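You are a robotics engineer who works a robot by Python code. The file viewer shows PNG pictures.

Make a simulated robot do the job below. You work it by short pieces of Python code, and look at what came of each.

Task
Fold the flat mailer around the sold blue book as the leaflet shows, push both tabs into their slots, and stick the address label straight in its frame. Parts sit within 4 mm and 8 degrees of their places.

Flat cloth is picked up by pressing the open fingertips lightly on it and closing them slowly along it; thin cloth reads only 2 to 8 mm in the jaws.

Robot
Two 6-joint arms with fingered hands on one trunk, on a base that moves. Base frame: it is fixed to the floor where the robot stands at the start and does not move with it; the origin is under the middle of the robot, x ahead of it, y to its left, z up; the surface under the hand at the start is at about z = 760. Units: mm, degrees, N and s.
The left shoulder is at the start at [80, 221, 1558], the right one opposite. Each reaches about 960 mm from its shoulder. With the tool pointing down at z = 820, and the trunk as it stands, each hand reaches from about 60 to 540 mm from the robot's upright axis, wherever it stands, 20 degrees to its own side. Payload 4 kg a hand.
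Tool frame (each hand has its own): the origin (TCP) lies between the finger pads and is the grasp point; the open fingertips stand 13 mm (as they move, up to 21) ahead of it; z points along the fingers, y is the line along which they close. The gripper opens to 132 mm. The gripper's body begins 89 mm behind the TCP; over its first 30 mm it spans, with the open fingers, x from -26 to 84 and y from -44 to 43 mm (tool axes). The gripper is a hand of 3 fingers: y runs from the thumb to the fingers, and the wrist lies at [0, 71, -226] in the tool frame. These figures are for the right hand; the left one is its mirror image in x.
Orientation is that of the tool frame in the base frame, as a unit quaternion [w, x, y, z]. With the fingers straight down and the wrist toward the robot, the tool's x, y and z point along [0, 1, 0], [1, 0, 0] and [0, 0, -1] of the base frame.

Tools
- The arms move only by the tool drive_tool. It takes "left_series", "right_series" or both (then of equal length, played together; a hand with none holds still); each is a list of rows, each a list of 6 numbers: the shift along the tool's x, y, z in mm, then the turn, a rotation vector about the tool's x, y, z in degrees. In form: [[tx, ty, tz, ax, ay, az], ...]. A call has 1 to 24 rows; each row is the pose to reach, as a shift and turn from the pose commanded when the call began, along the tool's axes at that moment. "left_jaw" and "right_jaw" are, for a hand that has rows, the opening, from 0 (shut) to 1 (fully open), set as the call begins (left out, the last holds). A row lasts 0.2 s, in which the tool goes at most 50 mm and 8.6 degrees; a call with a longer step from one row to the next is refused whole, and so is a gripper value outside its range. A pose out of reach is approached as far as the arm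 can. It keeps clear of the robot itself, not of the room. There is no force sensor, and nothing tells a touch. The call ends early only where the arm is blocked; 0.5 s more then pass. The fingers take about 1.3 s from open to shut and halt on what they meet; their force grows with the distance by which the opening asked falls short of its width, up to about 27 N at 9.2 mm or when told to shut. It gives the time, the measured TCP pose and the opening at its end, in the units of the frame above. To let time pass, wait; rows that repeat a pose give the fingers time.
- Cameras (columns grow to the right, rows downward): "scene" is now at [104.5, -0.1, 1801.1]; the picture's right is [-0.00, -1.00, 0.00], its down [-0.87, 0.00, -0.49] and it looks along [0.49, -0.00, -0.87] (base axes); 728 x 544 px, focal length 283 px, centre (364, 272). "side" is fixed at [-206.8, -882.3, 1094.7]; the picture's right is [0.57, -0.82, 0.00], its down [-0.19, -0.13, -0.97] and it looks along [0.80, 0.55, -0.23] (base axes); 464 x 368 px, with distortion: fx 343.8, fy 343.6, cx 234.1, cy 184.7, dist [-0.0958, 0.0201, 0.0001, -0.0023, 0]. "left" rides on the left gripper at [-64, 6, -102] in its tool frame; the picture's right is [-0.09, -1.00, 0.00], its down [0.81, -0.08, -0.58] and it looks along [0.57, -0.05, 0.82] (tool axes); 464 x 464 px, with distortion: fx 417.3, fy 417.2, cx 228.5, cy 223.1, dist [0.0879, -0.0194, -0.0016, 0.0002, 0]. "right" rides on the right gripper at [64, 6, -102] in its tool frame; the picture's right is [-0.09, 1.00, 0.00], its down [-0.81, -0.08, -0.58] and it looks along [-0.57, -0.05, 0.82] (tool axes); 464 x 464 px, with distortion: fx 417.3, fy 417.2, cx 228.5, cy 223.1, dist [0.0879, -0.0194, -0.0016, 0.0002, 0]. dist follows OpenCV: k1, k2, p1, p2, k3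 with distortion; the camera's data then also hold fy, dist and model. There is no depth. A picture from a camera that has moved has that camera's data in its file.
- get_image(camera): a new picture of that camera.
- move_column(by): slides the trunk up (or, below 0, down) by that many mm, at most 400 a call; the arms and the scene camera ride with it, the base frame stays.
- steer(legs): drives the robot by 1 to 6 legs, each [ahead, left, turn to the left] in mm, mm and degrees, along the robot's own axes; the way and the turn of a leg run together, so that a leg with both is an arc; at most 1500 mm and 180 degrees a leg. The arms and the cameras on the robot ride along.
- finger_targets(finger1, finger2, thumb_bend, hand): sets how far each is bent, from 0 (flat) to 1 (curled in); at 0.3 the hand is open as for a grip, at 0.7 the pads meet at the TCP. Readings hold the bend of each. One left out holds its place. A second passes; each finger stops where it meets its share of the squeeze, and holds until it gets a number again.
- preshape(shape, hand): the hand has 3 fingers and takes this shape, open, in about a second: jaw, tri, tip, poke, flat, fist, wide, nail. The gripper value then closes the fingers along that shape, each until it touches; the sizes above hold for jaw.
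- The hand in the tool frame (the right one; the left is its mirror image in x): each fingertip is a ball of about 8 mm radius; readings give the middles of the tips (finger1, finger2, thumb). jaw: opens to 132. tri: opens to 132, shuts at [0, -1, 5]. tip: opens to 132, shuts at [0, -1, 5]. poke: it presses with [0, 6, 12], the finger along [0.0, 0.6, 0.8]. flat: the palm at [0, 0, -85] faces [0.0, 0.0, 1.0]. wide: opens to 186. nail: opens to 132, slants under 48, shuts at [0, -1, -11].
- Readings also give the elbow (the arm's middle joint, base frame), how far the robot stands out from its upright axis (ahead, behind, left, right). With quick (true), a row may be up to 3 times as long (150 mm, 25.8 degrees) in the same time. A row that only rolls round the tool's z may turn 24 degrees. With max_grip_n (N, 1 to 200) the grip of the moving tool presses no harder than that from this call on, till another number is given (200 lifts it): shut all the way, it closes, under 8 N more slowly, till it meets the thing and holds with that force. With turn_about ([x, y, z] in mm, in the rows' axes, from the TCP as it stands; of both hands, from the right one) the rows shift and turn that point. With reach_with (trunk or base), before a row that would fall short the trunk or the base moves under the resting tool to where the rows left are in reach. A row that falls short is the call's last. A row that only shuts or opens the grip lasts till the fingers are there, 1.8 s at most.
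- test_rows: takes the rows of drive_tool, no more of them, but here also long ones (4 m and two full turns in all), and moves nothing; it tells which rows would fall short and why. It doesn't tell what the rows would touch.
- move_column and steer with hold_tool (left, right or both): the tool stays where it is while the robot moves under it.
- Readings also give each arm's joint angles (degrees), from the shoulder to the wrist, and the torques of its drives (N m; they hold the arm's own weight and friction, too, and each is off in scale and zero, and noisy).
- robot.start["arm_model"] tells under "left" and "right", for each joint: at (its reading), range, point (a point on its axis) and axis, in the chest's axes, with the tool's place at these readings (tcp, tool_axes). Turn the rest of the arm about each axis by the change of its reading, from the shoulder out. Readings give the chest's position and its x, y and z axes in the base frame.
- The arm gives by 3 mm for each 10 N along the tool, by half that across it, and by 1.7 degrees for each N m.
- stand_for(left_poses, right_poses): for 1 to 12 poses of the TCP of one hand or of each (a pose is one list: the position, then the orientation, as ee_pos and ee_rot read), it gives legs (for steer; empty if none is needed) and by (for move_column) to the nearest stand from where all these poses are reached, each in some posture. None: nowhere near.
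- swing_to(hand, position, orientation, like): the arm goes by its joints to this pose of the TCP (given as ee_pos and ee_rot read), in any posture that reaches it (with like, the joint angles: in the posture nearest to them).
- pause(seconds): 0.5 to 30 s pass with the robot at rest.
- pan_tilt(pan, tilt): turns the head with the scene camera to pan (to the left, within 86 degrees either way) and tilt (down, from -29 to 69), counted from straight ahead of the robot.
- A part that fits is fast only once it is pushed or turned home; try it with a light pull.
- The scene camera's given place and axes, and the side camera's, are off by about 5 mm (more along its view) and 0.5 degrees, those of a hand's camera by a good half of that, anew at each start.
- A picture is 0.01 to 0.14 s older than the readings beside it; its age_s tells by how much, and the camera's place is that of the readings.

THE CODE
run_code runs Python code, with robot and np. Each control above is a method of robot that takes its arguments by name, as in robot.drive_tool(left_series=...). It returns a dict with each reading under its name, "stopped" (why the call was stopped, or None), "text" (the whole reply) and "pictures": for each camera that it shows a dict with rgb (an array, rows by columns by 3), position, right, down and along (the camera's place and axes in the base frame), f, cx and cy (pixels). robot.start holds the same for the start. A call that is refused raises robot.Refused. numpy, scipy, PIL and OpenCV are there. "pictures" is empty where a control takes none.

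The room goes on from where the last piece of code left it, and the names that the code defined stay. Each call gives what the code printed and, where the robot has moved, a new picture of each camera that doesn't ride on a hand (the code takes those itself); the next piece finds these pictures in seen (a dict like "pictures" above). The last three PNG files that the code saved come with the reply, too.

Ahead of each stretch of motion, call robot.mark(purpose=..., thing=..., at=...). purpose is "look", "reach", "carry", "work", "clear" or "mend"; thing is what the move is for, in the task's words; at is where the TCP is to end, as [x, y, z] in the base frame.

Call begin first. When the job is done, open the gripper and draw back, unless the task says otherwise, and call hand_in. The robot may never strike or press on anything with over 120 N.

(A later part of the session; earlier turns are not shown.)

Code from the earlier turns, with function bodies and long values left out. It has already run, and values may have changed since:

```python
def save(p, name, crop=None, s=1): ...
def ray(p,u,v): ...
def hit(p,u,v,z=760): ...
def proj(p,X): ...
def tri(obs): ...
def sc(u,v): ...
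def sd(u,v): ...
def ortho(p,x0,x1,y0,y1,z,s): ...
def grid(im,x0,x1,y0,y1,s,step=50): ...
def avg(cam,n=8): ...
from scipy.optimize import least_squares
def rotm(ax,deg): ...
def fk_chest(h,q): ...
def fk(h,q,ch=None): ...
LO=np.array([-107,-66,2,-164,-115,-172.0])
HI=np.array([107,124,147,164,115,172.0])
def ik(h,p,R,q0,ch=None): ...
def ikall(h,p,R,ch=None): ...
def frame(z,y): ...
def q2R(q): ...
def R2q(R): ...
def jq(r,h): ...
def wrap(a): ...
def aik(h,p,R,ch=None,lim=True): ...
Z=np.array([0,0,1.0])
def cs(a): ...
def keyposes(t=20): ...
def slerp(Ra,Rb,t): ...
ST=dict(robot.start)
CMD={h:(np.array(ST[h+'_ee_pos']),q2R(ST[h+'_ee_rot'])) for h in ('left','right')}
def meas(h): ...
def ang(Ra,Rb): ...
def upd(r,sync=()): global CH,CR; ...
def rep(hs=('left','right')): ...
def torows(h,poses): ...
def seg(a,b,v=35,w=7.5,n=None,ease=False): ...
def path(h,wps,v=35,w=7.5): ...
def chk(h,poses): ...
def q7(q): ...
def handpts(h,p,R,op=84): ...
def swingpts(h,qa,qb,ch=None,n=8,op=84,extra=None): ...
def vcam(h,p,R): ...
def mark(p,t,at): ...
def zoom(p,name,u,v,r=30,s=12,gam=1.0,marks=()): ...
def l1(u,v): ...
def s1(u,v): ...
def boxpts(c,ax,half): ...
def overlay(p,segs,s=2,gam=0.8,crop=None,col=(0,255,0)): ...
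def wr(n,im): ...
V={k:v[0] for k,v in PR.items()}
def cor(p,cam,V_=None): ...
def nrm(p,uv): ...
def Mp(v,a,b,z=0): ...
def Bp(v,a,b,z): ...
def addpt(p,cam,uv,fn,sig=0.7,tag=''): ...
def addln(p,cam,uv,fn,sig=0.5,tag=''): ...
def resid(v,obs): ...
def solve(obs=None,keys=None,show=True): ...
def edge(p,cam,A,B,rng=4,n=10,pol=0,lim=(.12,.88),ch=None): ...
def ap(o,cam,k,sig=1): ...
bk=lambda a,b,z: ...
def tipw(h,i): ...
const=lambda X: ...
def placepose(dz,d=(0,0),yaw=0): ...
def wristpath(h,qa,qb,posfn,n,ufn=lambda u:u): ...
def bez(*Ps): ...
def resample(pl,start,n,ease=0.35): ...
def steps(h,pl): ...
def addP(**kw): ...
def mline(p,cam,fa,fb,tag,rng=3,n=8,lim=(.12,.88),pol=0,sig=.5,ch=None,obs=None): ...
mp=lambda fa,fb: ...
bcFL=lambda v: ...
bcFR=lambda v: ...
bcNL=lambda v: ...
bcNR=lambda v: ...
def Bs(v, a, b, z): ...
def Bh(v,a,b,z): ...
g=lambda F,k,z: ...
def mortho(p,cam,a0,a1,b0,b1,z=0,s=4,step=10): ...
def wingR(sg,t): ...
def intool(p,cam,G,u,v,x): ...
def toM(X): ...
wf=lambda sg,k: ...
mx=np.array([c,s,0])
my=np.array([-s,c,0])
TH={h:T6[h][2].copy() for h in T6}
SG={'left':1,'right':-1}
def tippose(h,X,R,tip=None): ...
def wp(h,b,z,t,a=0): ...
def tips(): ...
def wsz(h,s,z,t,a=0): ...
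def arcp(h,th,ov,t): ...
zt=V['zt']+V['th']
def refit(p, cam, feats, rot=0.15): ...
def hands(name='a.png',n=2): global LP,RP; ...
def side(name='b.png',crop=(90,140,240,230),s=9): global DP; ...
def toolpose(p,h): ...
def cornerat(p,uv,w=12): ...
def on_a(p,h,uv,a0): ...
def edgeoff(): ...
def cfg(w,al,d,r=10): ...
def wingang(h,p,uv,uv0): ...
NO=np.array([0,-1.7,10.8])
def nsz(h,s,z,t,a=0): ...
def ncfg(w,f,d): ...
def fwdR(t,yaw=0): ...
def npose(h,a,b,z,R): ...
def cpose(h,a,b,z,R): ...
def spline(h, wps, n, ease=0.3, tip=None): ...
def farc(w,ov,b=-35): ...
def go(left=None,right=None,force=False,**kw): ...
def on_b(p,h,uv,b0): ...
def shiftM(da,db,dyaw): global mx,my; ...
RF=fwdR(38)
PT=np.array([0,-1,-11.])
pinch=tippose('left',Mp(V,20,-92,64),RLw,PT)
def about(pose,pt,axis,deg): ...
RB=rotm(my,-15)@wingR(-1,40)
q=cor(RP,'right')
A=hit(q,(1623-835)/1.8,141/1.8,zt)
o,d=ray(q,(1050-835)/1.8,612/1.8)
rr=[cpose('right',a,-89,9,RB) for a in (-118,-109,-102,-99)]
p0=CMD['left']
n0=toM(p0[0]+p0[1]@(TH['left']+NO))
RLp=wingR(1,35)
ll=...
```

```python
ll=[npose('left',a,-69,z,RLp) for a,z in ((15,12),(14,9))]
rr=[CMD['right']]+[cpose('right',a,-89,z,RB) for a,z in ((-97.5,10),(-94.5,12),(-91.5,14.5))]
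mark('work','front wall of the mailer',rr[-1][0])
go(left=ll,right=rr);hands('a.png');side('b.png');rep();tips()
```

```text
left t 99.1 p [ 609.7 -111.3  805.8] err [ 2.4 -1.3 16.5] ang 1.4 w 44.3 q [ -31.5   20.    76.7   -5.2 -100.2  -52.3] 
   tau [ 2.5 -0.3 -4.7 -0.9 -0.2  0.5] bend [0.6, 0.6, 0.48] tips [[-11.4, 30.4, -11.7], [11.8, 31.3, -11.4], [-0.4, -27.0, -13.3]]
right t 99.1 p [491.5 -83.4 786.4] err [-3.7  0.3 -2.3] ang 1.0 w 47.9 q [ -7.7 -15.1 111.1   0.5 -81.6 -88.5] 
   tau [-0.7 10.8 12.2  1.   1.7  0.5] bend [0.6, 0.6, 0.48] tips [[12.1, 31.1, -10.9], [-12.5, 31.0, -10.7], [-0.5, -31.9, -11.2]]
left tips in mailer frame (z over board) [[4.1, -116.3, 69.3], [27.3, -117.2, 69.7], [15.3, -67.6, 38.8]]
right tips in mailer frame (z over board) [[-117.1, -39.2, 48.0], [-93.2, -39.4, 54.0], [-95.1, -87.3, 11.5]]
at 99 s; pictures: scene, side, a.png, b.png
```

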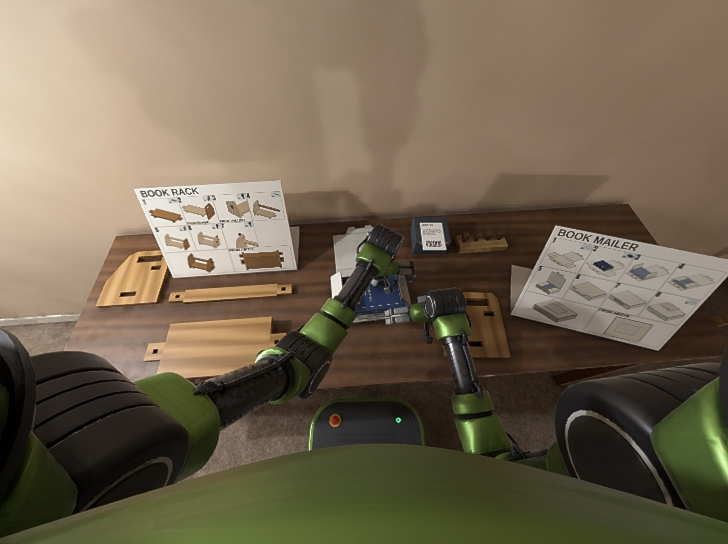

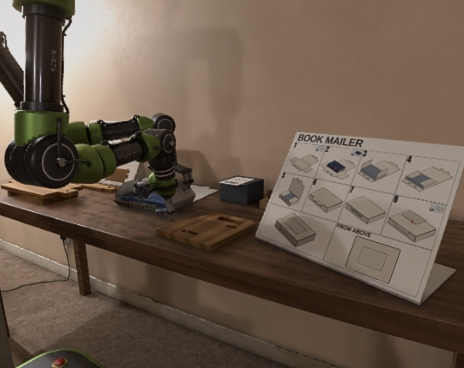

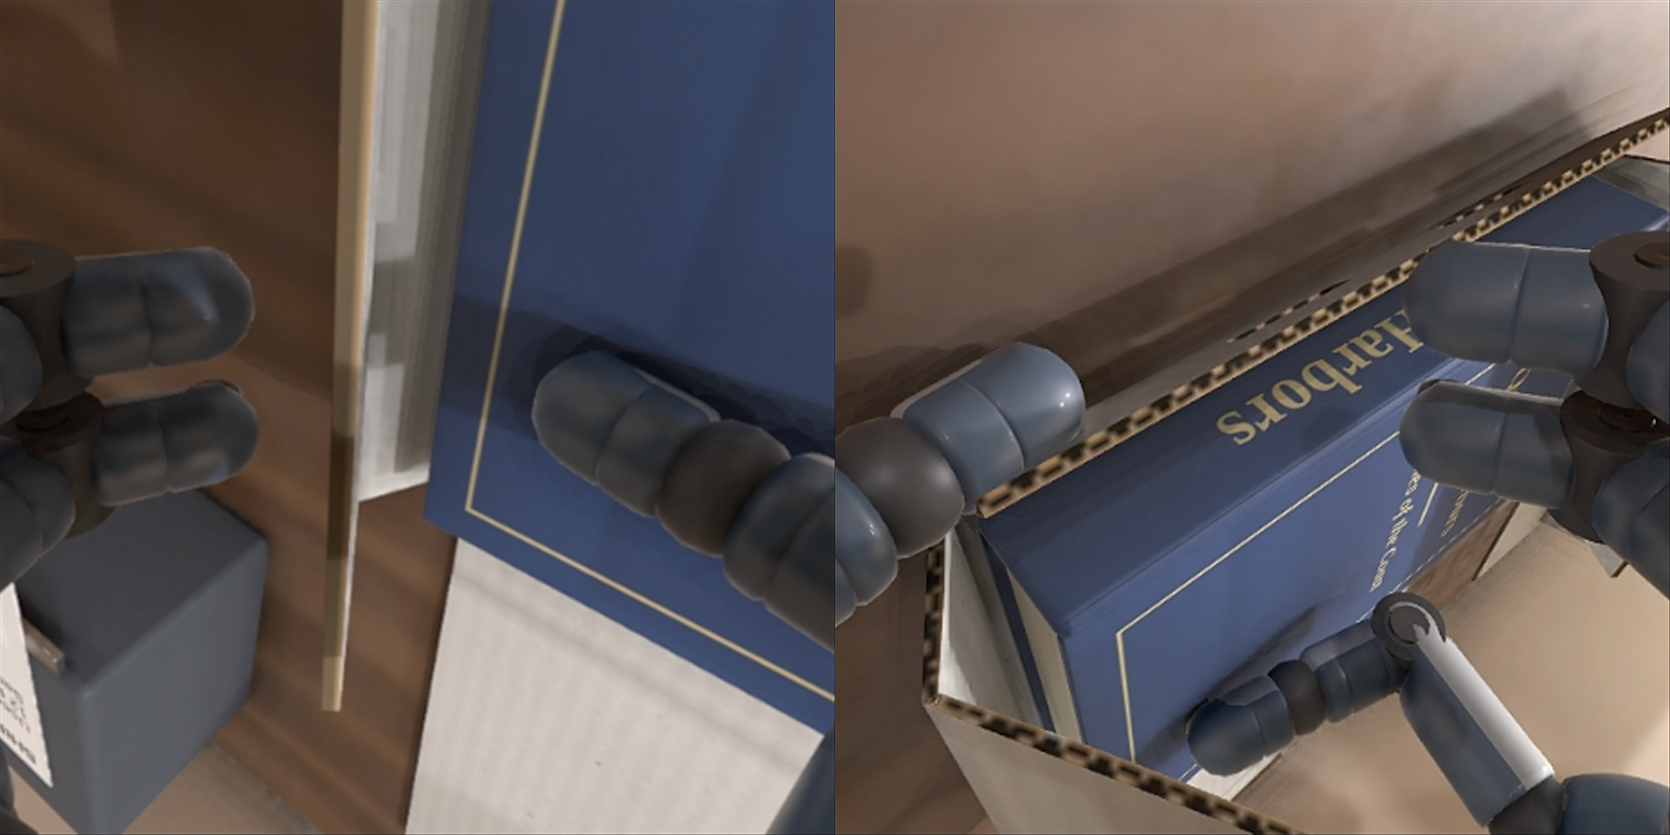

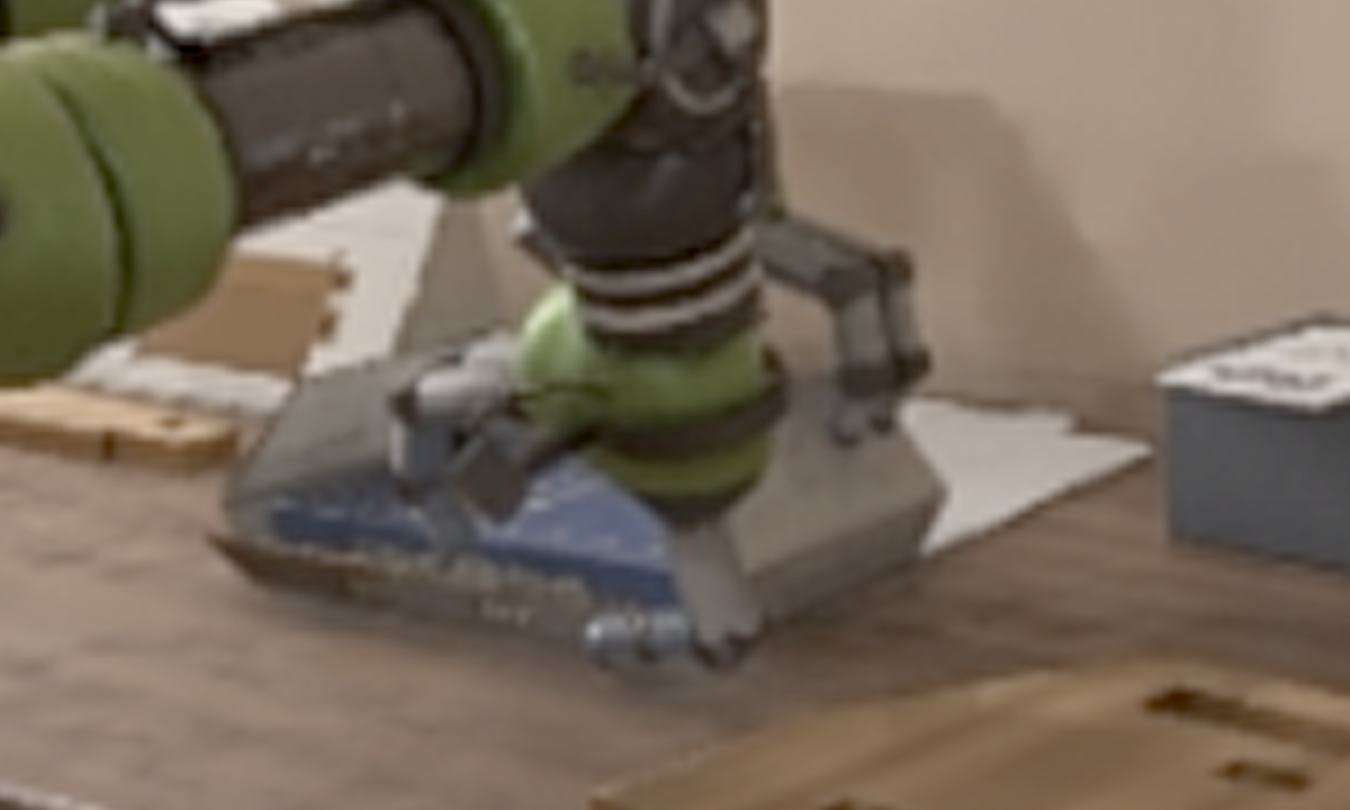

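```python
def fw(w,d,ex,R,b=-87):
    c,s=cs(w);r=10.3-ex;return cpose('right',-72.5-(d*c+r*s),b,d*s-r*c,R)
rr=[fw(w,d,ex,rotm(Z,-yw)@RB) for w,d,ex,yw in ((56,24.5,4.5,2),(66,24.5,5,5),(76,24.5,5.5,8),(86,24.5,6,11),(95,24.5,6.5,13),(102,24.5,7,14))]
assert chk('right',rr)
mark('work','front wall of the mailer',rr[-1][0])
go(right=rr);hands('a.png');side('b.png');rep();tips()
```

```text
right 6 rows; end q [-11.6 -13.1 112.2  -4.8 -85.2 -71.4] bad []
left t 101.0 p [ 609.9 -113.1  806.3] err [ 2.6 -3.1 17. ] ang 1.3 w 45.9 q [ -31.6   20.2   76.5   -5.2 -100.   -52.3] 
   tau [ 2.7 -3.  -5.3 -1.2 -1.1  0.3] bend [0.6, 0.6, 0.48] tips [[-11.4, 30.4, -11.7], [11.8, 31.3, -11.4], [0.4, -30.2, -13.7]]
right t 101.0 p [516.  -80.6 797.3] err [-7.6 -2.2 -1.6] ang 1.0 w 46.5 q [-11.5 -14.  112.1  -4.4 -84.7 -70.8] 
   tau [ 0.7 13.3 12.2  0.2  3.1  0.9] bend [0.6, 0.6, 0.48] tips [[12.1, 31.1, -10.9], [-12.5, 31.0, -10.7], [-0.5, -31.0, -13.5]]
left tips in mailer frame (z over board) [[4.0, -118.0, 69.8], [27.2, -118.9, 70.3], [16.2, -66.6, 37.8]]
right tips in mailer frame (z over board) [[-87.6, -35.1, 58.9], [-64.4, -41.1, 64.7], [-79.1, -87.9, 24.9]]
at 101 s; pictures: scene, side, a.png, b.png
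```

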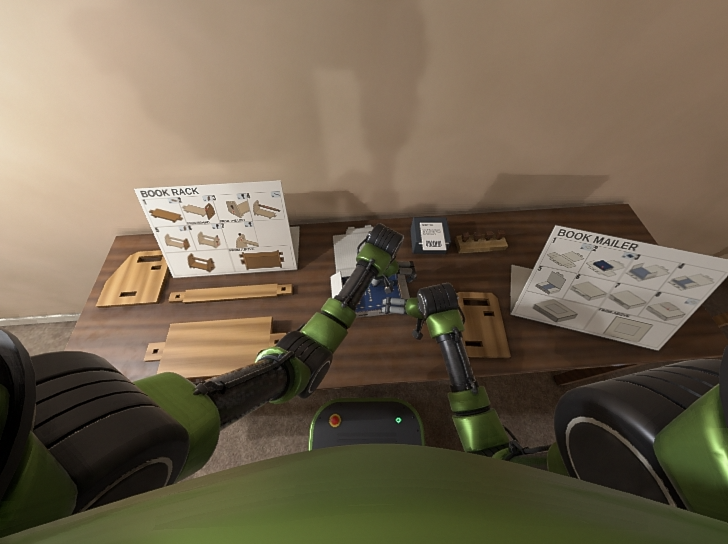

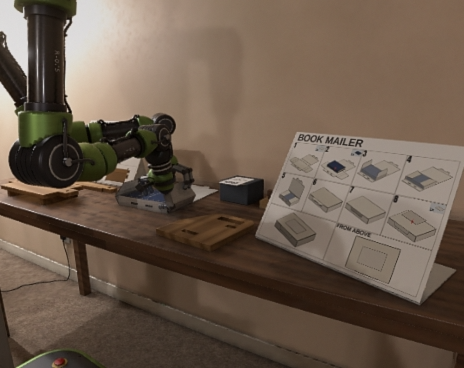

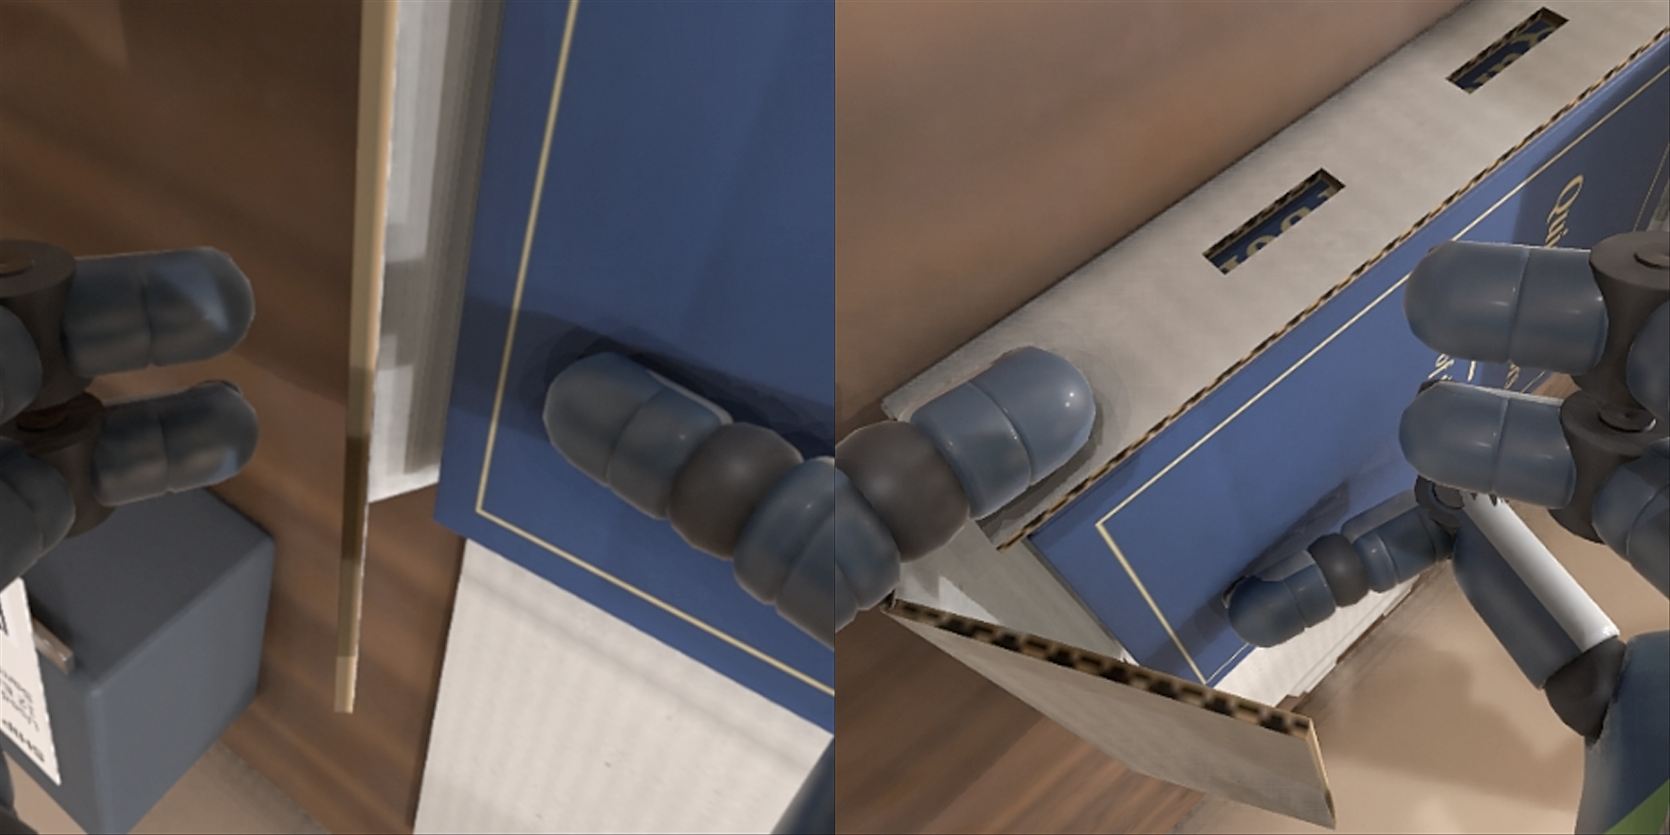

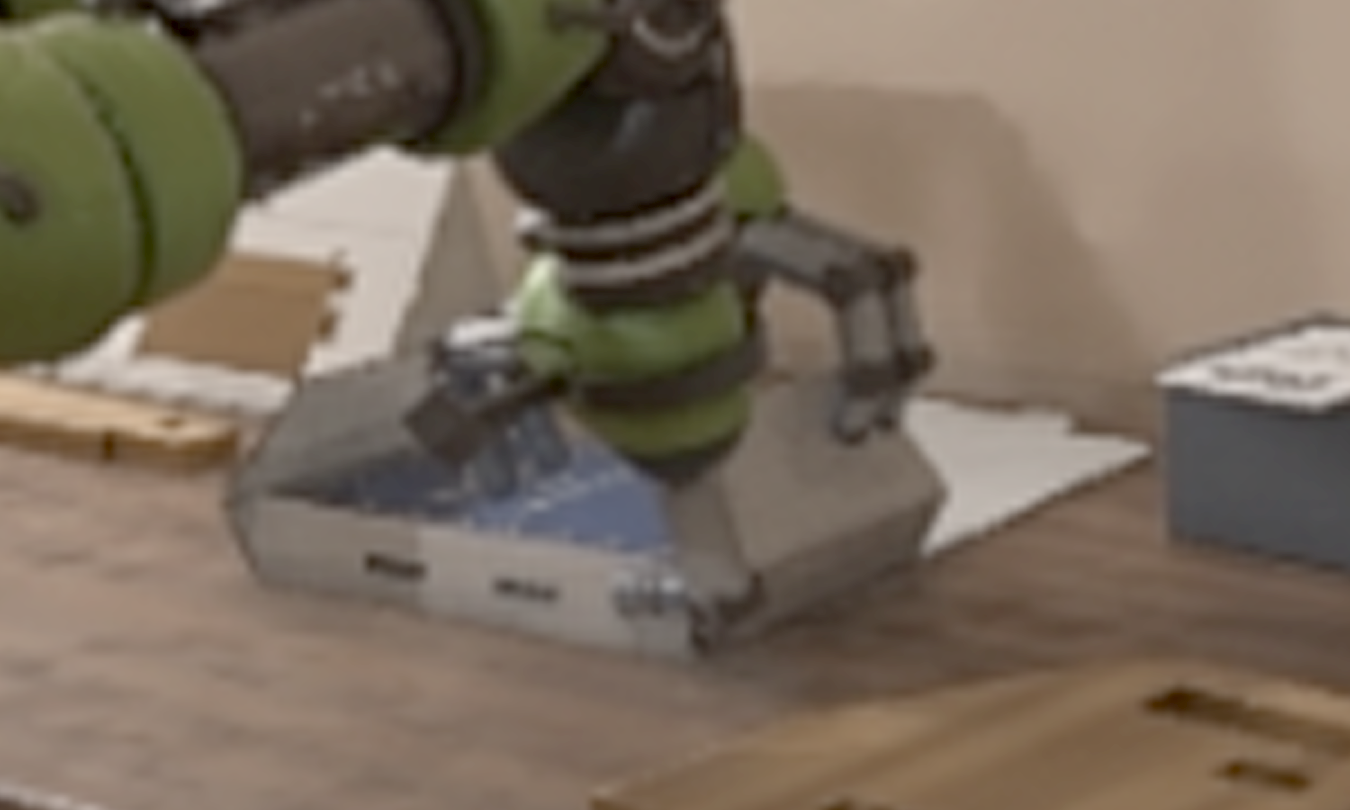

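```python
def fit(obs,pri,show=True):
    # obs: (pic,cam,uv,fn[,sig]); fn(x)-> point or (A,B) in mailer coordinates; x has da,db,dy for the mailer's shift
    pri=dict(dict(da=(0,8),db=(0,8),dy=(0,4),dz=(0,0.8)),**pri);keys=list(pri)
    cams={id(o[0]):cor(o[0],o[1]) for o in obs};ns=[nrm(o[0],o[2]) for o in obs]
    def W(x,X):
        c,s=cs(x['dy']);return Mp(V,x['da']+X[0]*c-X[1]*s,x['db']+X[0]*s+X[1]*c,X[2]+x['dz'])
    def res(xv):
        x=dict(zip(keys,xv));out=[]
        for o,n in zip(obs,ns):
            q=cams[id(o[0])];Rc=np.stack([q['right'],q['down'],q['along']]);X=np.array(o[3](x),float);sg=o[4] if len(o)>4 else 1.0
            if X.ndim==1: c=Rc@(W(x,X)-q['position']);out.append((c[:2]/c[2]-n[0,:2])*q['f']/sg)
            else: m=np.cross(Rc@(W(x,X[0])-q['position']),Rc@(W(x,X[1])-q['position']));out.append(n@m/np.hypot(m[0],m[1])*q['f']/sg)
        return out
    s=least_squares(lambda xv:np.concatenate(res(xv)+[[(xv[i]-pri[k][0])/pri[k][1] for i,k in enumerate(keys)]]),[pri[k][0] for k in keys],loss='soft_l1',f_scale=1.5)
    e=np.sqrt(np.diag(np.linalg.inv(s.jac.T@s.jac)));x=dict(zip(keys,s.x))
    if show: print(' '.join('%s=%.1f(%.1f)'%(k,x[k],ee) for k,ee in zip(keys,e)),'\n res',[round(float(np.abs(r).max()),1) for r in res(s.x)])
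    return x
def FW(x,r,b,o=2.1):  # front wall point: r along it from the hinge, o outward from the inner face; hinge at height x['hz']
    c,s=cs(x['w']);hz=x.get('hz',0);o=o+hz;return (-72.5-r*c-o*s,b,hz+r*s-o*c)
def GB(x,a,b):
    c,s=cs(x.get('ky',0));return (x['ka']+a*c-b*s,x['kb']+a*s+b*c,29.3)
r_=lambda u,v:((u-835)/1.8,v/1.8)
l_=lambda u,v:(u/1.8,v/1.8)
O=[(RP,'right',r_(*uv),(lambda x,r=r,b=b:FW(x,r,b))) for uv,r,b in (((1202,253),12.3,-46.8),((1321,168),12.3,-17.2),((1346,186),18.6,-17.2),((1224,275),18.6,-46.8),((1446,78),12.3,17.2),((1543,6),12.3,46.8),((1568,22),18.6,46.8),((1468,94),18.6,17.2),((997,545),33.8,-104.4))]
O+=[(RP,'right',[r_(900,388),r_(1418,0)],lambda x:((-72.5-x['e'],-100,-1),(-72.5-x['e'],100,-1)),2),(RP,'right',r_(1099,525),lambda x:GB(x,-51.8,-89.1)),(RP,'right',[r_(1665,66)],lambda x:(GB(x,-51.8,-89),GB(x,-51.8,89))),(RP,'right',[r_(1200,680)],lambda x:(GB(x,-51.8,-89.1),GB(x,55,-89.1)))]
O+=[(RP,'right',r_(1310,717),lambda x:(-58.1,x['fb'],x['fz']))]
x=fit(O,dict(w=(100,10),hz=(-0.5,1),e=(1.8,0.5),ka=(0,4),kb=(0,4),ky=(0,1),fb=(-84,5),fz=(76,5)))
O2=[(LP,'left',l_(479,511),lambda x:GB(x,55.7,-89.1)),(LP,'left',[l_(573,0)],lambda x:(GB(x,-51.8,-89.1),GB(x,55,-89.1))),(LP,'left',[l_(833,693)],lambda x:(GB(x,55.7,-89),GB(x,55.7,89))),
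 (LP,'left',[l_(464,545),l_(413,833)],lambda x:((80,-104.4,0),(250,-104.4,0))),(LP,'left',[l_(480,566),l_(800,778)],lambda x:((109.5,-100,0),(109.5,100,0)),4)]
x2=fit(O2,dict(ka=(0,4),kb=(0,4),ky=(0,1)))
```

```text
da=-0.5(0.9) db=3.9(0.4) dy=0.7(0.2) dz=-0.8(0.9) w=98.5(1.8) hz=-2.6(0.8) e=1.9(0.5) ka=0.3(1.3) kb=-2.0(0.6) ky=-0.1(0.5) fb=-85.5(0.3) fz=77.7(0.8) 
 res [0.3, 0.1, 1.1, 0.7, 0.4, 0.2, 0.8, 0.6, 0.8, 7.1, 1.7, 2.1, 2.0, 0.0]
da=0.9(2.7) db=2.8(1.0) dy=0.2(0.3) dz=0.0(0.8) ka=-0.5(2.6) kb=-1.6(0.9) ky=0.4(0.4) 
 res [0.6, 0.2, 0.4, 0.1, 2.0]
at 101 s; pictures: none, as the robot has not moved
```

```python
shiftM(0,3.3,0.5)
RLw=wingR(1,38);RRp=wingR(-1,35)
CM0=dict(CMD)
rr=[(CM0['right'][0]-mx*d_,CM0['right'][1]) for d_ in (8,19,30)]
ll=[CM0['left'],(CM0['left'][0]+Z*5,CM0['left'][1]),(CM0['left'][0]+Z*18,CM0['left'][1])]
CMD['left']=ll[-1];CMD['right']=rr[-1]
ll+=spline('left',[cpose('left',18,-60,58,RLw),cpose('left',35,-35,74,RLw),cpose('left',125,50,62,RLw),cpose('left',176,122,28,RLw),cpose('left',180,123,9.5,RLw)],15)
pinchR=tippose('right',Mp(V,-8,97,64.3),RRp,PT);preR=(pinchR[0]-RRp[:,2]*24,RRp)
rr+=[rr[-1]]*2+spline('right',[cpose('right',-108,-72,55,slerp(CM0['right'][1],RRp,.2)),cpose('right',-65,-10,74,slerp(CM0['right'][1],RRp,.7)),cpose('right',-10,42,70,RRp),preR,pinchR],15)
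CMD.update(CM0)
print(steps('left',ll),steps('right',rr))
assert chk('left',ll) and chk('right',rr)
mark('reach','lid of the mailer',ll[-1][0])
go(left=ll,right=rr);hands('a.png');side('b.png');rep();tips()
```

```text
(np.float64(25.335881871961558), np.float64(1.972525275753629)) (np.float64(18.93235153386192), np.float64(2.3459157490100413))
left 18 rows; end q [ -3.7  33.1  51.2  -1.9 -85.  -78.8] bad []
right 20 rows; end q [ -30.6   14.    87.6   -4.6 -103.8  -67.7] bad []
left t 106.5 p [749.3  99.1 781.5] err [ 0.8 -1.6 -0.2] ang 0.2 w 45.3 q [ -4.   32.2  53.   -2.  -85.3 -78.6] 
   tau [ 2.3 19.   6.4  0.3  0.1  0.3] bend [0.6, 0.6, 0.48] tips [[-11.4, 30.4, -11.7], [11.8, 31.3, -11.4], [-0.1, -32.0, -11.8]]
right t 106.5 p [562.4  89.3 819. ] err [1.4 0.1 0.1] ang 0.1 w 47.3 q [ -30.8   13.3   88.4   -4.8 -103.4  -67.4] 
   tau [ 0.4 13.2  7.7  0.1 -0.1  0.1] bend [0.6, 0.6, 0.48] tips [[12.1, 31.1, -10.9], [-12.5, 31.0, -10.7], [0.5, -32.6, -12.1]]
left tips in mailer frame (z over board) [[168.6, 73.3, 46.4], [191.8, 72.4, 46.8], [180.0, 122.5, 8.0]]
right tips in mailer frame (z over board) [[-18.7, 123.3, 82.7], [5.9, 123.3, 82.5], [-7.1, 70.4, 47.2]]
at 106 s; pictures: scene, side, a.png, b.png
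```

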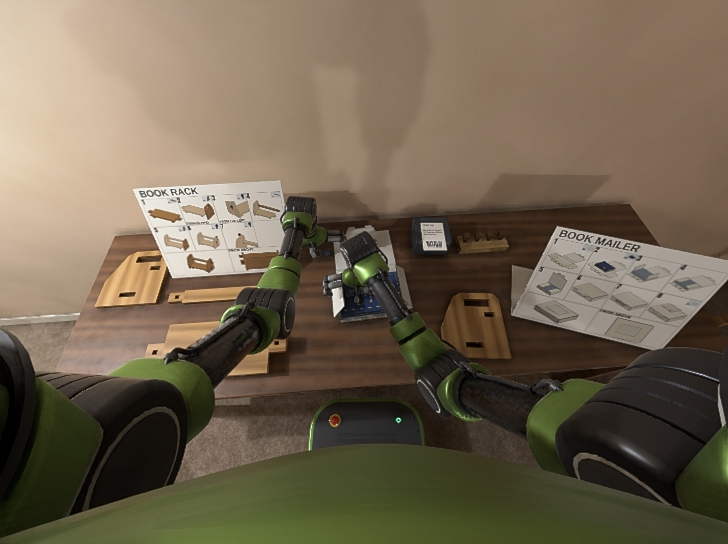

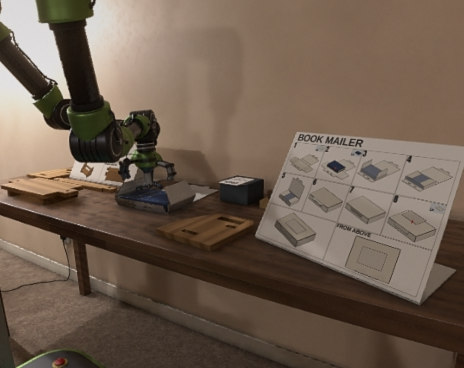

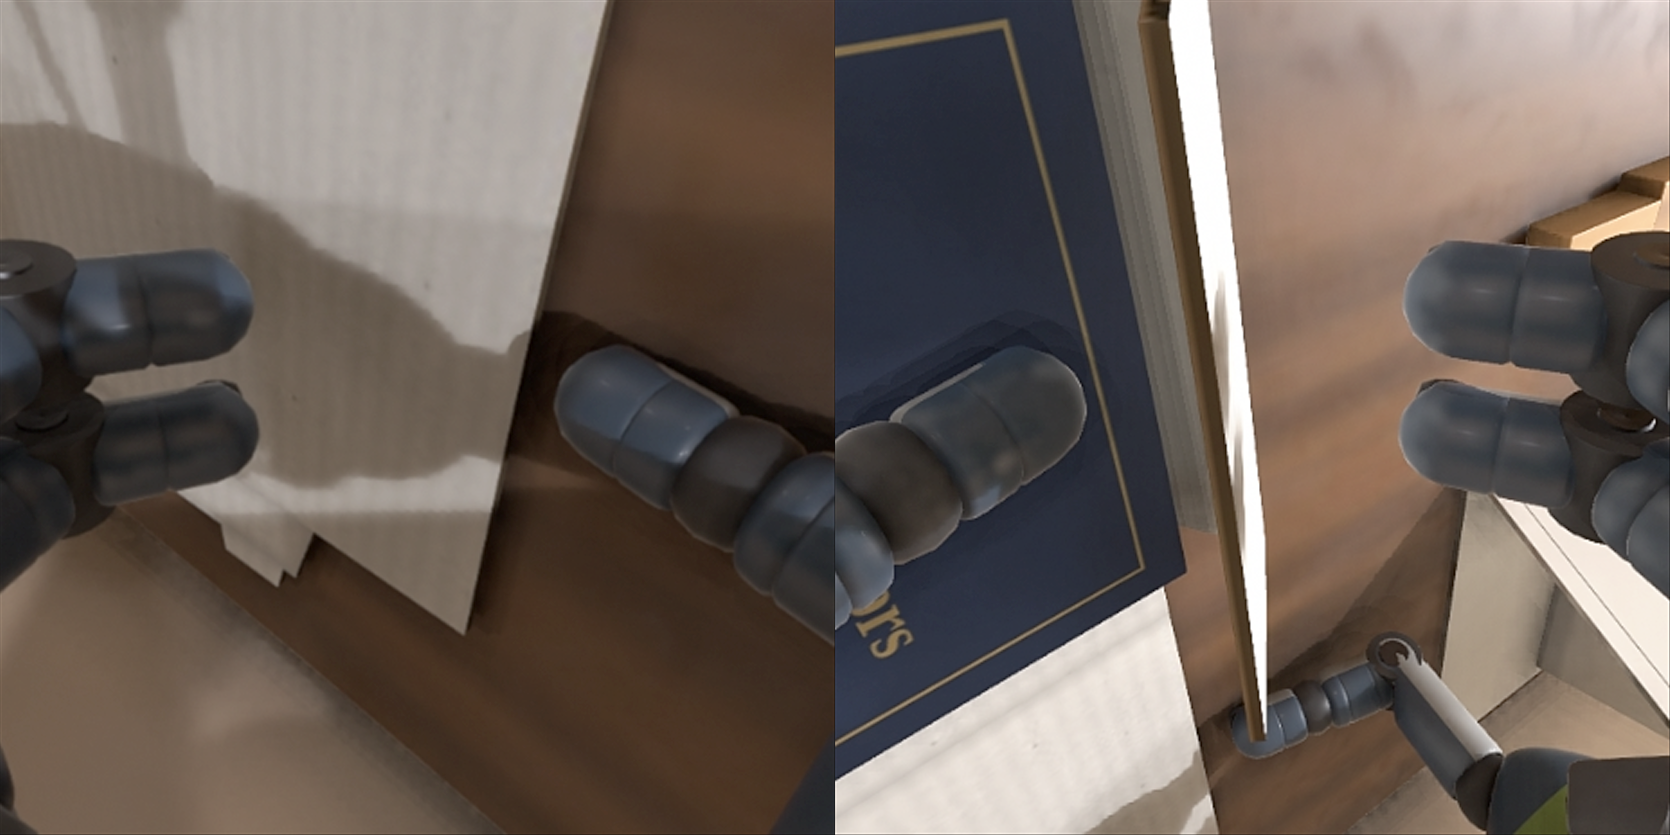

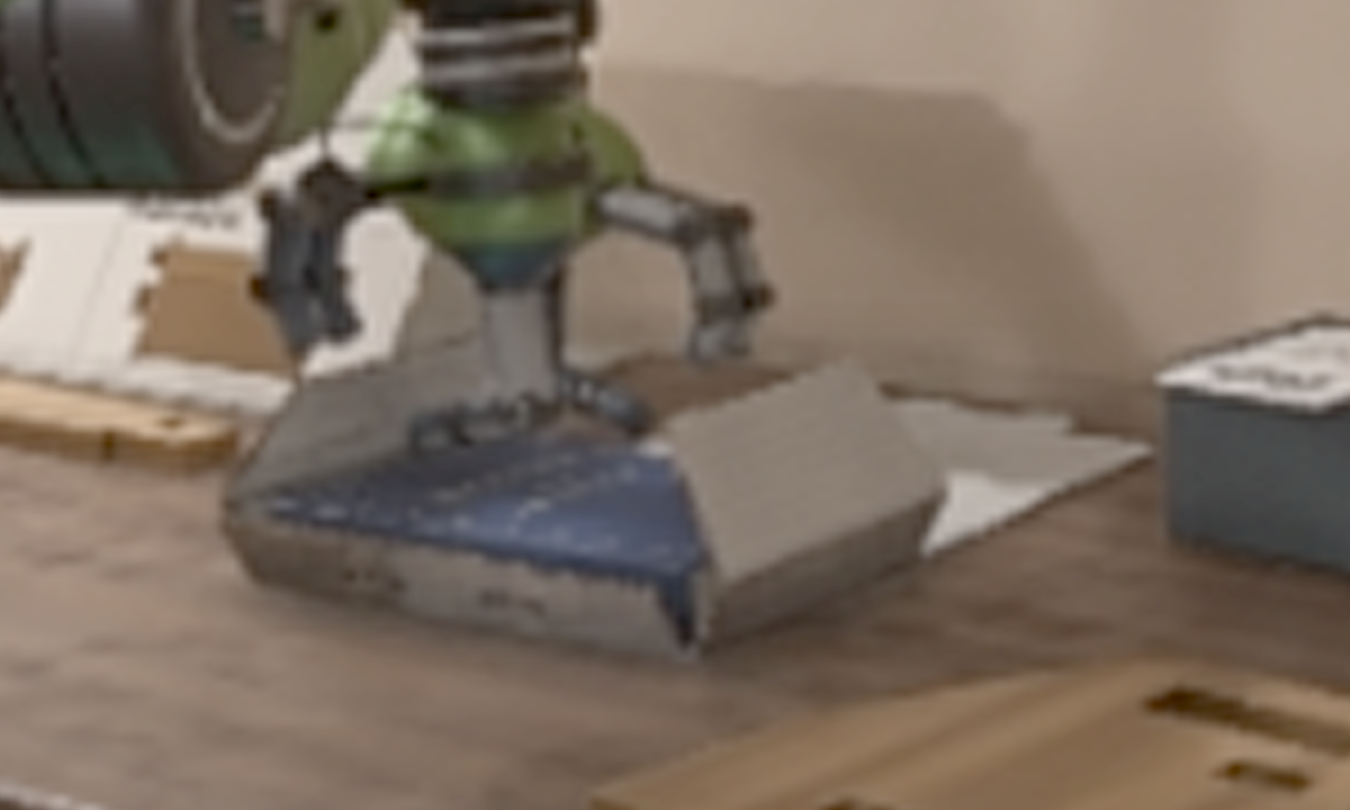

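```python
print(V)
print(CMD)
print(TH,NO,PT,SG,zt)
hands('a.png'); side('b.png')
```

```text
{'lefttx': np.float64(-0.38162801159771825), 'leftrx': np.float64(-0.08479481928661847), 'leftty': np.float64(3.033126363518695), 'leftry': np.float64(0.31482454812709343), 'lefttz': np.float64(-4.376062017096527), 'leftrz': np.float64(0.04762393037304796), 'righttx': np.float64(0.8027277716708408), 'rightrx': np.float64(-0.25140630556366034), 'rightty': np.float64(1.3180693503202063), 'rightry': np.float64(0.2066039096654225), 'righttz': np.float64(0.31182371148545274), 'rightrz': np.float64(-0.11647459663402043), 'scenetx': np.float64(-2.1322615892513723), 'scenerx': np.float64(0.019159059798912276), 'scenety': np.float64(0.2923702542142363), 'scenery': np.float64(-0.22786479165466697), 'scenetz': np.float64(1.369264975379761), 'scenerz': np.float64(0.16900628687954664), 'sidetx': np.float64(-0.4843925784175108), 'siderx': np.float64(-0.11740544848156544), 'sidety': np.float64(-0.5482781743150557), 'sidery': np.float64(0.2703473717909961), 'sidetz': np.float64(-6.232117457649013), 'siderz': np.float64(-0.03747808976721441), 'zt': np.float64(760.9532917158394), 'th': np.float64(2.091524018969022), 'mx': np.float64(582.1517053208305), 'my': np.float64(-13.088817847441806), 'ma': np.float64(7.308265999635818), 'W': np.float64(104.43384971365211), 'D': np.float64(72.0068426074463), 'Hf': np.float64(34.28657445103523), 'Wo': np.float64(198.18636922867424), 'Do': np.float64(58.134141668719394), 'Lb': np.float64(257.8696401295771), 'bx': np.float64(720.0025204633243), 'by': np.float64(152.20294596192858), 'ba': np.float64(16.695158520765606), 'bD': np.float64(64.40460003713312), 'bT': np.float64(14.711044589931408), 'bH': np.float64(197.45925820847367), 'fW': np.float64(97.53048293813741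), 'fD': np.float64(63.221730072657266), 'fx': np.float64(-1.2679771648770746), 'g1': np.float64(-51.819841782882186), 'g2': np.float64(55.728724018720094), 'g3': np.float64(89.09971845085764), 'kx': np.float64(0.028571647086722256), 'ky': np.float64(-0.4252722494477089), 'kz': np.float64(-2.359124616395994), 'ka': np.float64(-1.561690278683755), 'kb': np.float64(-0.37006874114269794), 'kc': np.float64(-0.018513581135201757), 'r1': np.float64(-10.654119443524877), 'r2': np.float64(14.957193915171931), 'r3': np.float64(17.063730433247283)}
{'left': (array([748.5, 100.7, 781.7]), array([[ 1. ,  0.1,  0.1],
       [ 0.1, -0.8, -0.6],
       [ 0. ,  0.6, -0.8]])), 'right': (array([561. ,  89.2, 818.9]), array([[-1. , -0.1, -0.1],
       [-0.1,  0.8,  0.6],
       [ 0. ,  0.6, -0.8]]))}
{'left': array([  0.5, -30.3, -12.1]), 'right': array([ -0.2, -32.4, -12. ])} [ 0.  -1.7 10.8] [  0.  -1. -11.] {'left': 1, 'right': -1} 763.0448157348085
at 106 s; pictures: a.png, b.png
```

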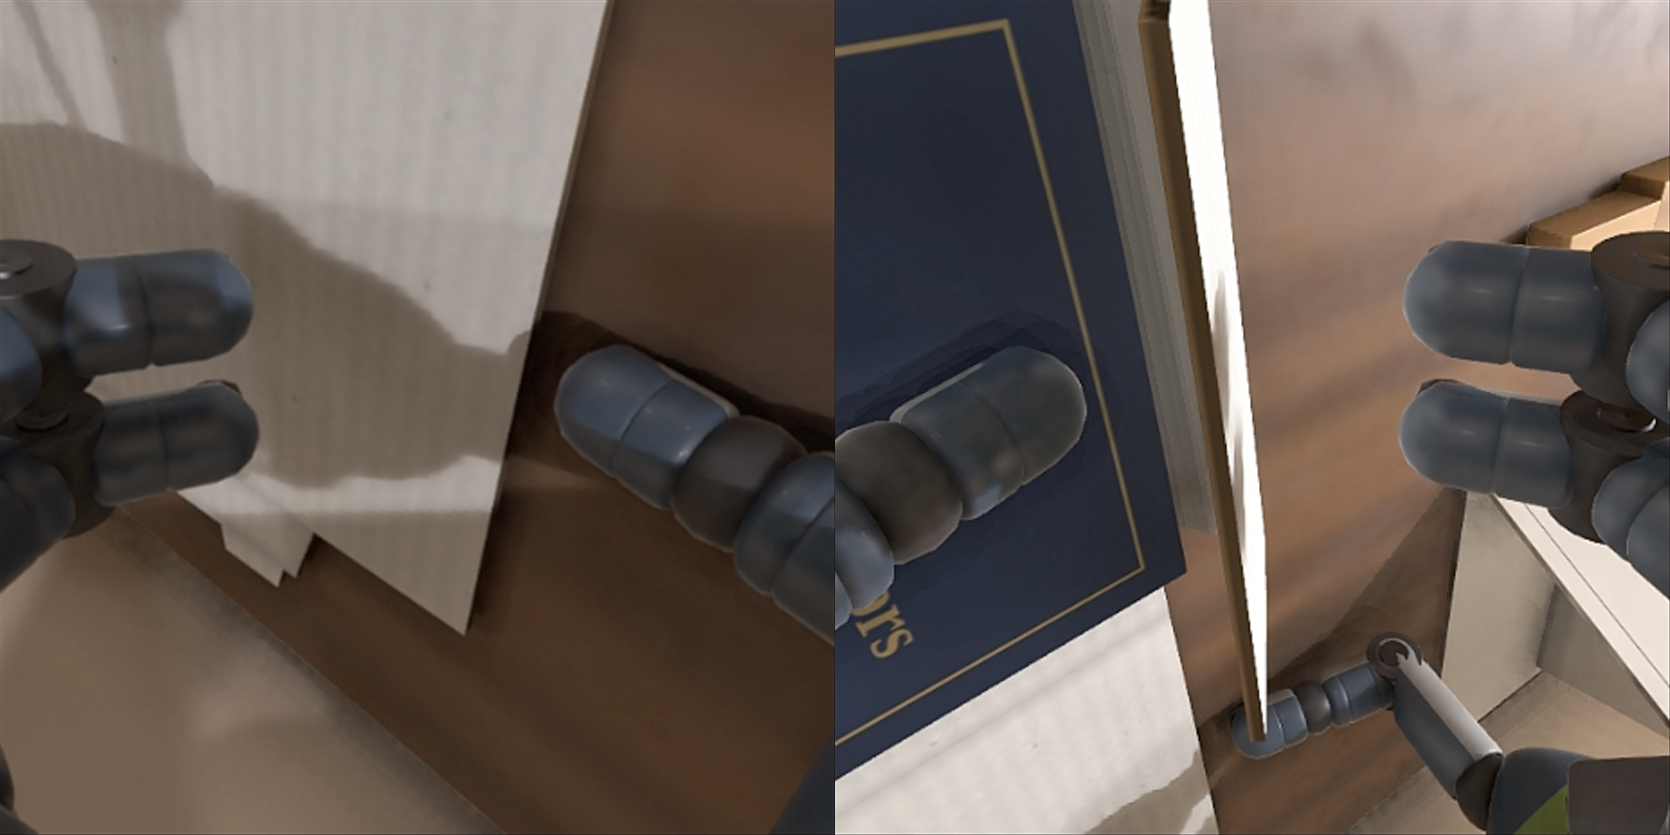

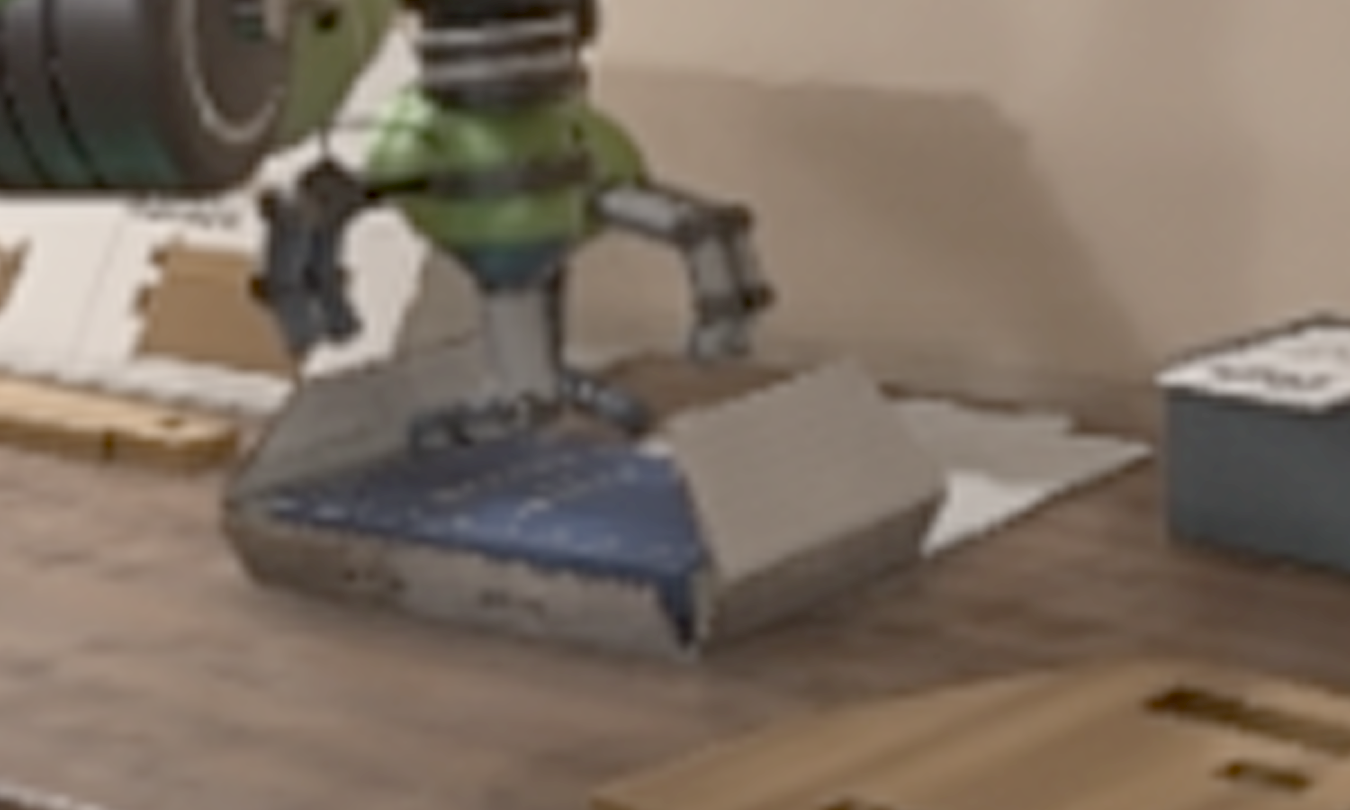

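```python
np.set_printoptions(precision=2,suppress=True,linewidth=150)
```

```text
at 106 s; pictures: none, as the robot has not moved
```

```python
rep()
print(list(ST.keys()))
print(LO,HI)
SP=avg('scene',3)
wr('a.png',overlay(SP,[],4,0.8,crop=(200,130,530,400)))
print(pinchR[0],toM(pinchR[0]), toM(pinchR[0]+pinchR[1]@PT))
```

```text
left t 106.5 p [749.3  99.1 781.5] err [ 0.77 -1.57 -0.16] ang 0.2 w 45.3 q [ -4.   32.2  53.   -2.  -85.3 -78.6] 
   tau [ 2.34 19.    6.4   0.32  0.12  0.27] bend [0.6, 0.6, 0.48] tips [[-11.4, 30.4, -11.7], [11.8, 31.3, -11.4], [-0.1, -32.0, -11.8]]
right t 106.5 p [562.4  89.3 819. ] err [1.43 0.12 0.09] ang 0.1 w 47.3 q [ -30.8   13.3   88.4   -4.8 -103.4  -67.4] 
   tau [ 0.38 13.23  7.69  0.12 -0.14  0.11] bend [0.6, 0.6, 0.48] tips [[12.1, 31.1, -10.9], [-12.5, 31.0, -10.7], [0.5, -32.6, -12.1]]
['stopped', 'text', 'time_s', 'left_ee_pos', 'left_ee_rot', 'left_grip_width', 'left_shape', 'left_bend', 'left_fingertips', 'left_joint angles', 'left_joint torques', 'left_elbow', 'right_ee_pos', 'right_ee_rot', 'right_grip_width', 'right_shape', 'right_bend', 'right_fingertips', 'right_joint angles', 'right_joint torques', 'right_elbow', 'trunk travel left (down, up)', 'robot x, y, heading', 'stands out', 'chest position', 'chest axes', 'head pan, tilt', 'pictures', 'arm_model', 'left hand out of reach, approached as far as the arm can', "left joints allow a turn about the tool's z of", "right joints allow a turn about the tool's z of"]
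[-107.  -66.    2. -164. -115. -172.] [107. 124. 147. 164. 115. 172.]
[560.97  89.18 818.91] [ -8.   104.13  55.86] [-8.  97.  64.3]
at 106 s; pictures: a.png
```

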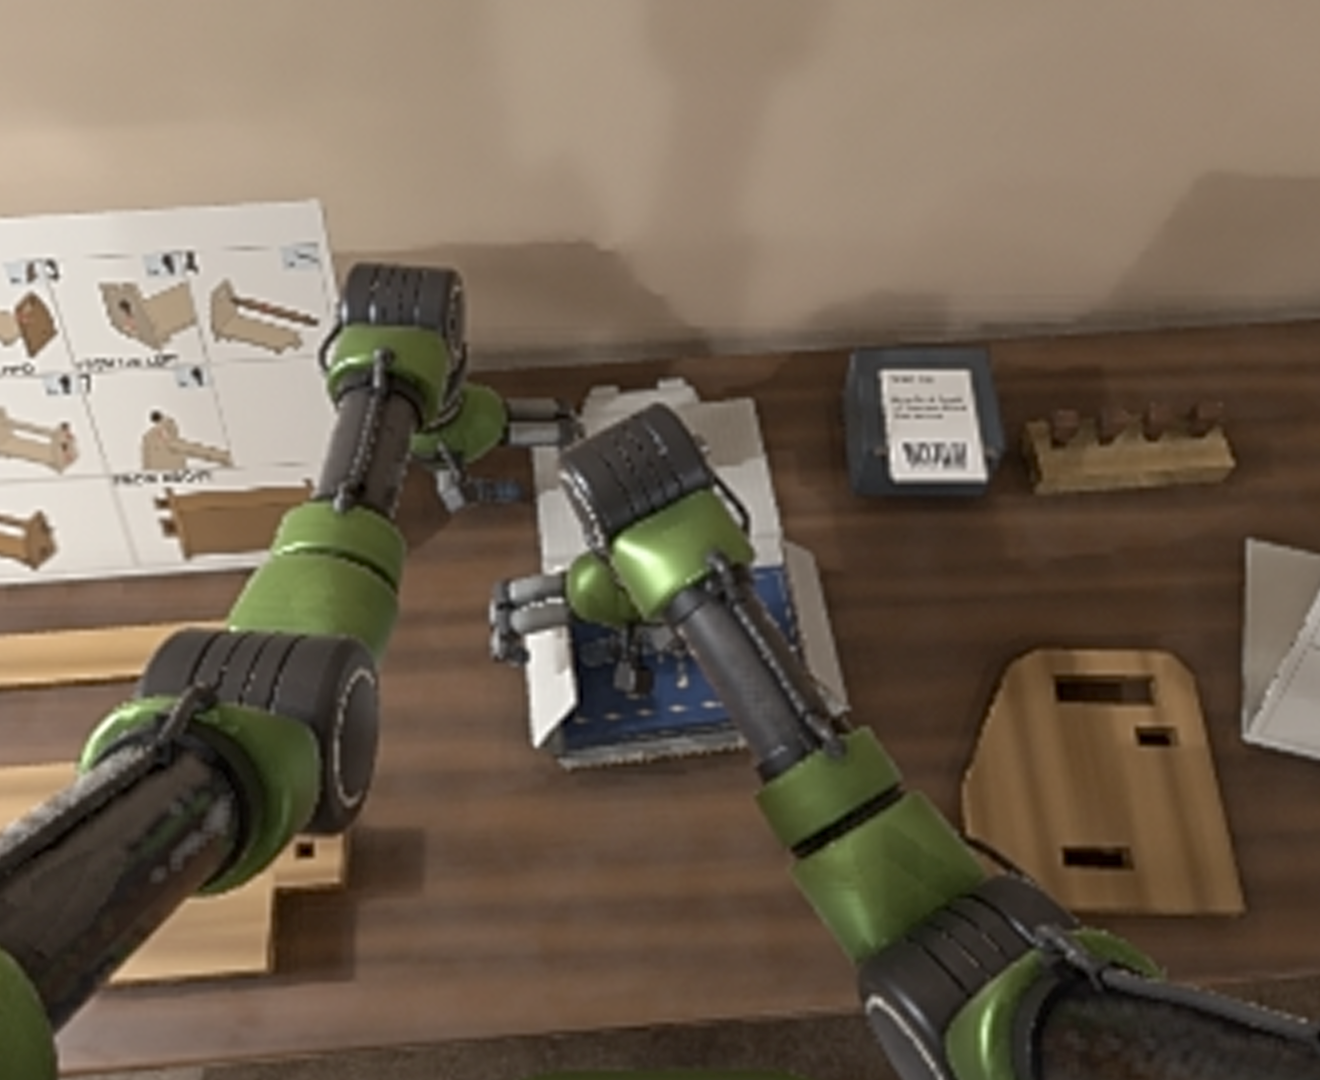

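```python
RP0=RP;LP0=LP
piv=Mp(V,0,-105.5,-2)
tl=[about(pinchR,piv,mx,g) for g in (1.5,3.5,5.5,7.5,9,9.5)]
chk('right',tl)
mark('reach','mailer side flap',pinchR[0])
go(right=[CMD['right']],right_jaw=0,max_grip_n=18)
print(ST['right_grip_width'])
mark('work','mailer lid (tilt the mailer to get under the lid)',tl[-1][0])
go(right=tl)
rep();tips()
hands('a.png'); side('b.png')
```

```text
right 6 rows; end q [ -24.98   11.     95.01    4.46 -104.62  -71.14] bad []
0.5
left t 110.9 p [749.3  99.1 781.5] err [ 0.77 -1.57 -0.16] ang 0.2 w 45.3 q [ -4.   32.1  53.1  -2.  -85.3 -78.6] 
   tau [ 2.03 18.56  6.28  0.31  0.19  0.24] bend [0.6, 0.6, 0.48] tips [[-11.4, 30.4, -11.7], [11.8, 31.3, -11.4], [-0.1, -32.0, -11.8]]
right t 110.9 p [562.1  77.4 853.7] err [-0.45  0.55  0.99] ang 0.0 w 0.4 q [ -25.1   11.1   94.8    4.5 -104.2  -71. ] 
   tau [ 0.98 14.78  7.65  0.4   0.19  0.18] bend [0.75, 0.75, 0.58] tips [[12.2, 6.1, -10.6], [-12.4, 5.8, -11.7], [-0.6, -7.4, -14.6]]
left tips in mailer frame (z over board) [[168.6, 73.3, 46.4], [191.8, 72.4, 46.8], [180.0, 122.5, 8.0]]
right tips in mailer frame (z over board) [[-20.6, 89.2, 102.5], [4.0, 88.2, 103.1], [-7.8, 76.8, 95.9]]
at 111 s; pictures: scene, side, a.png, b.png
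```

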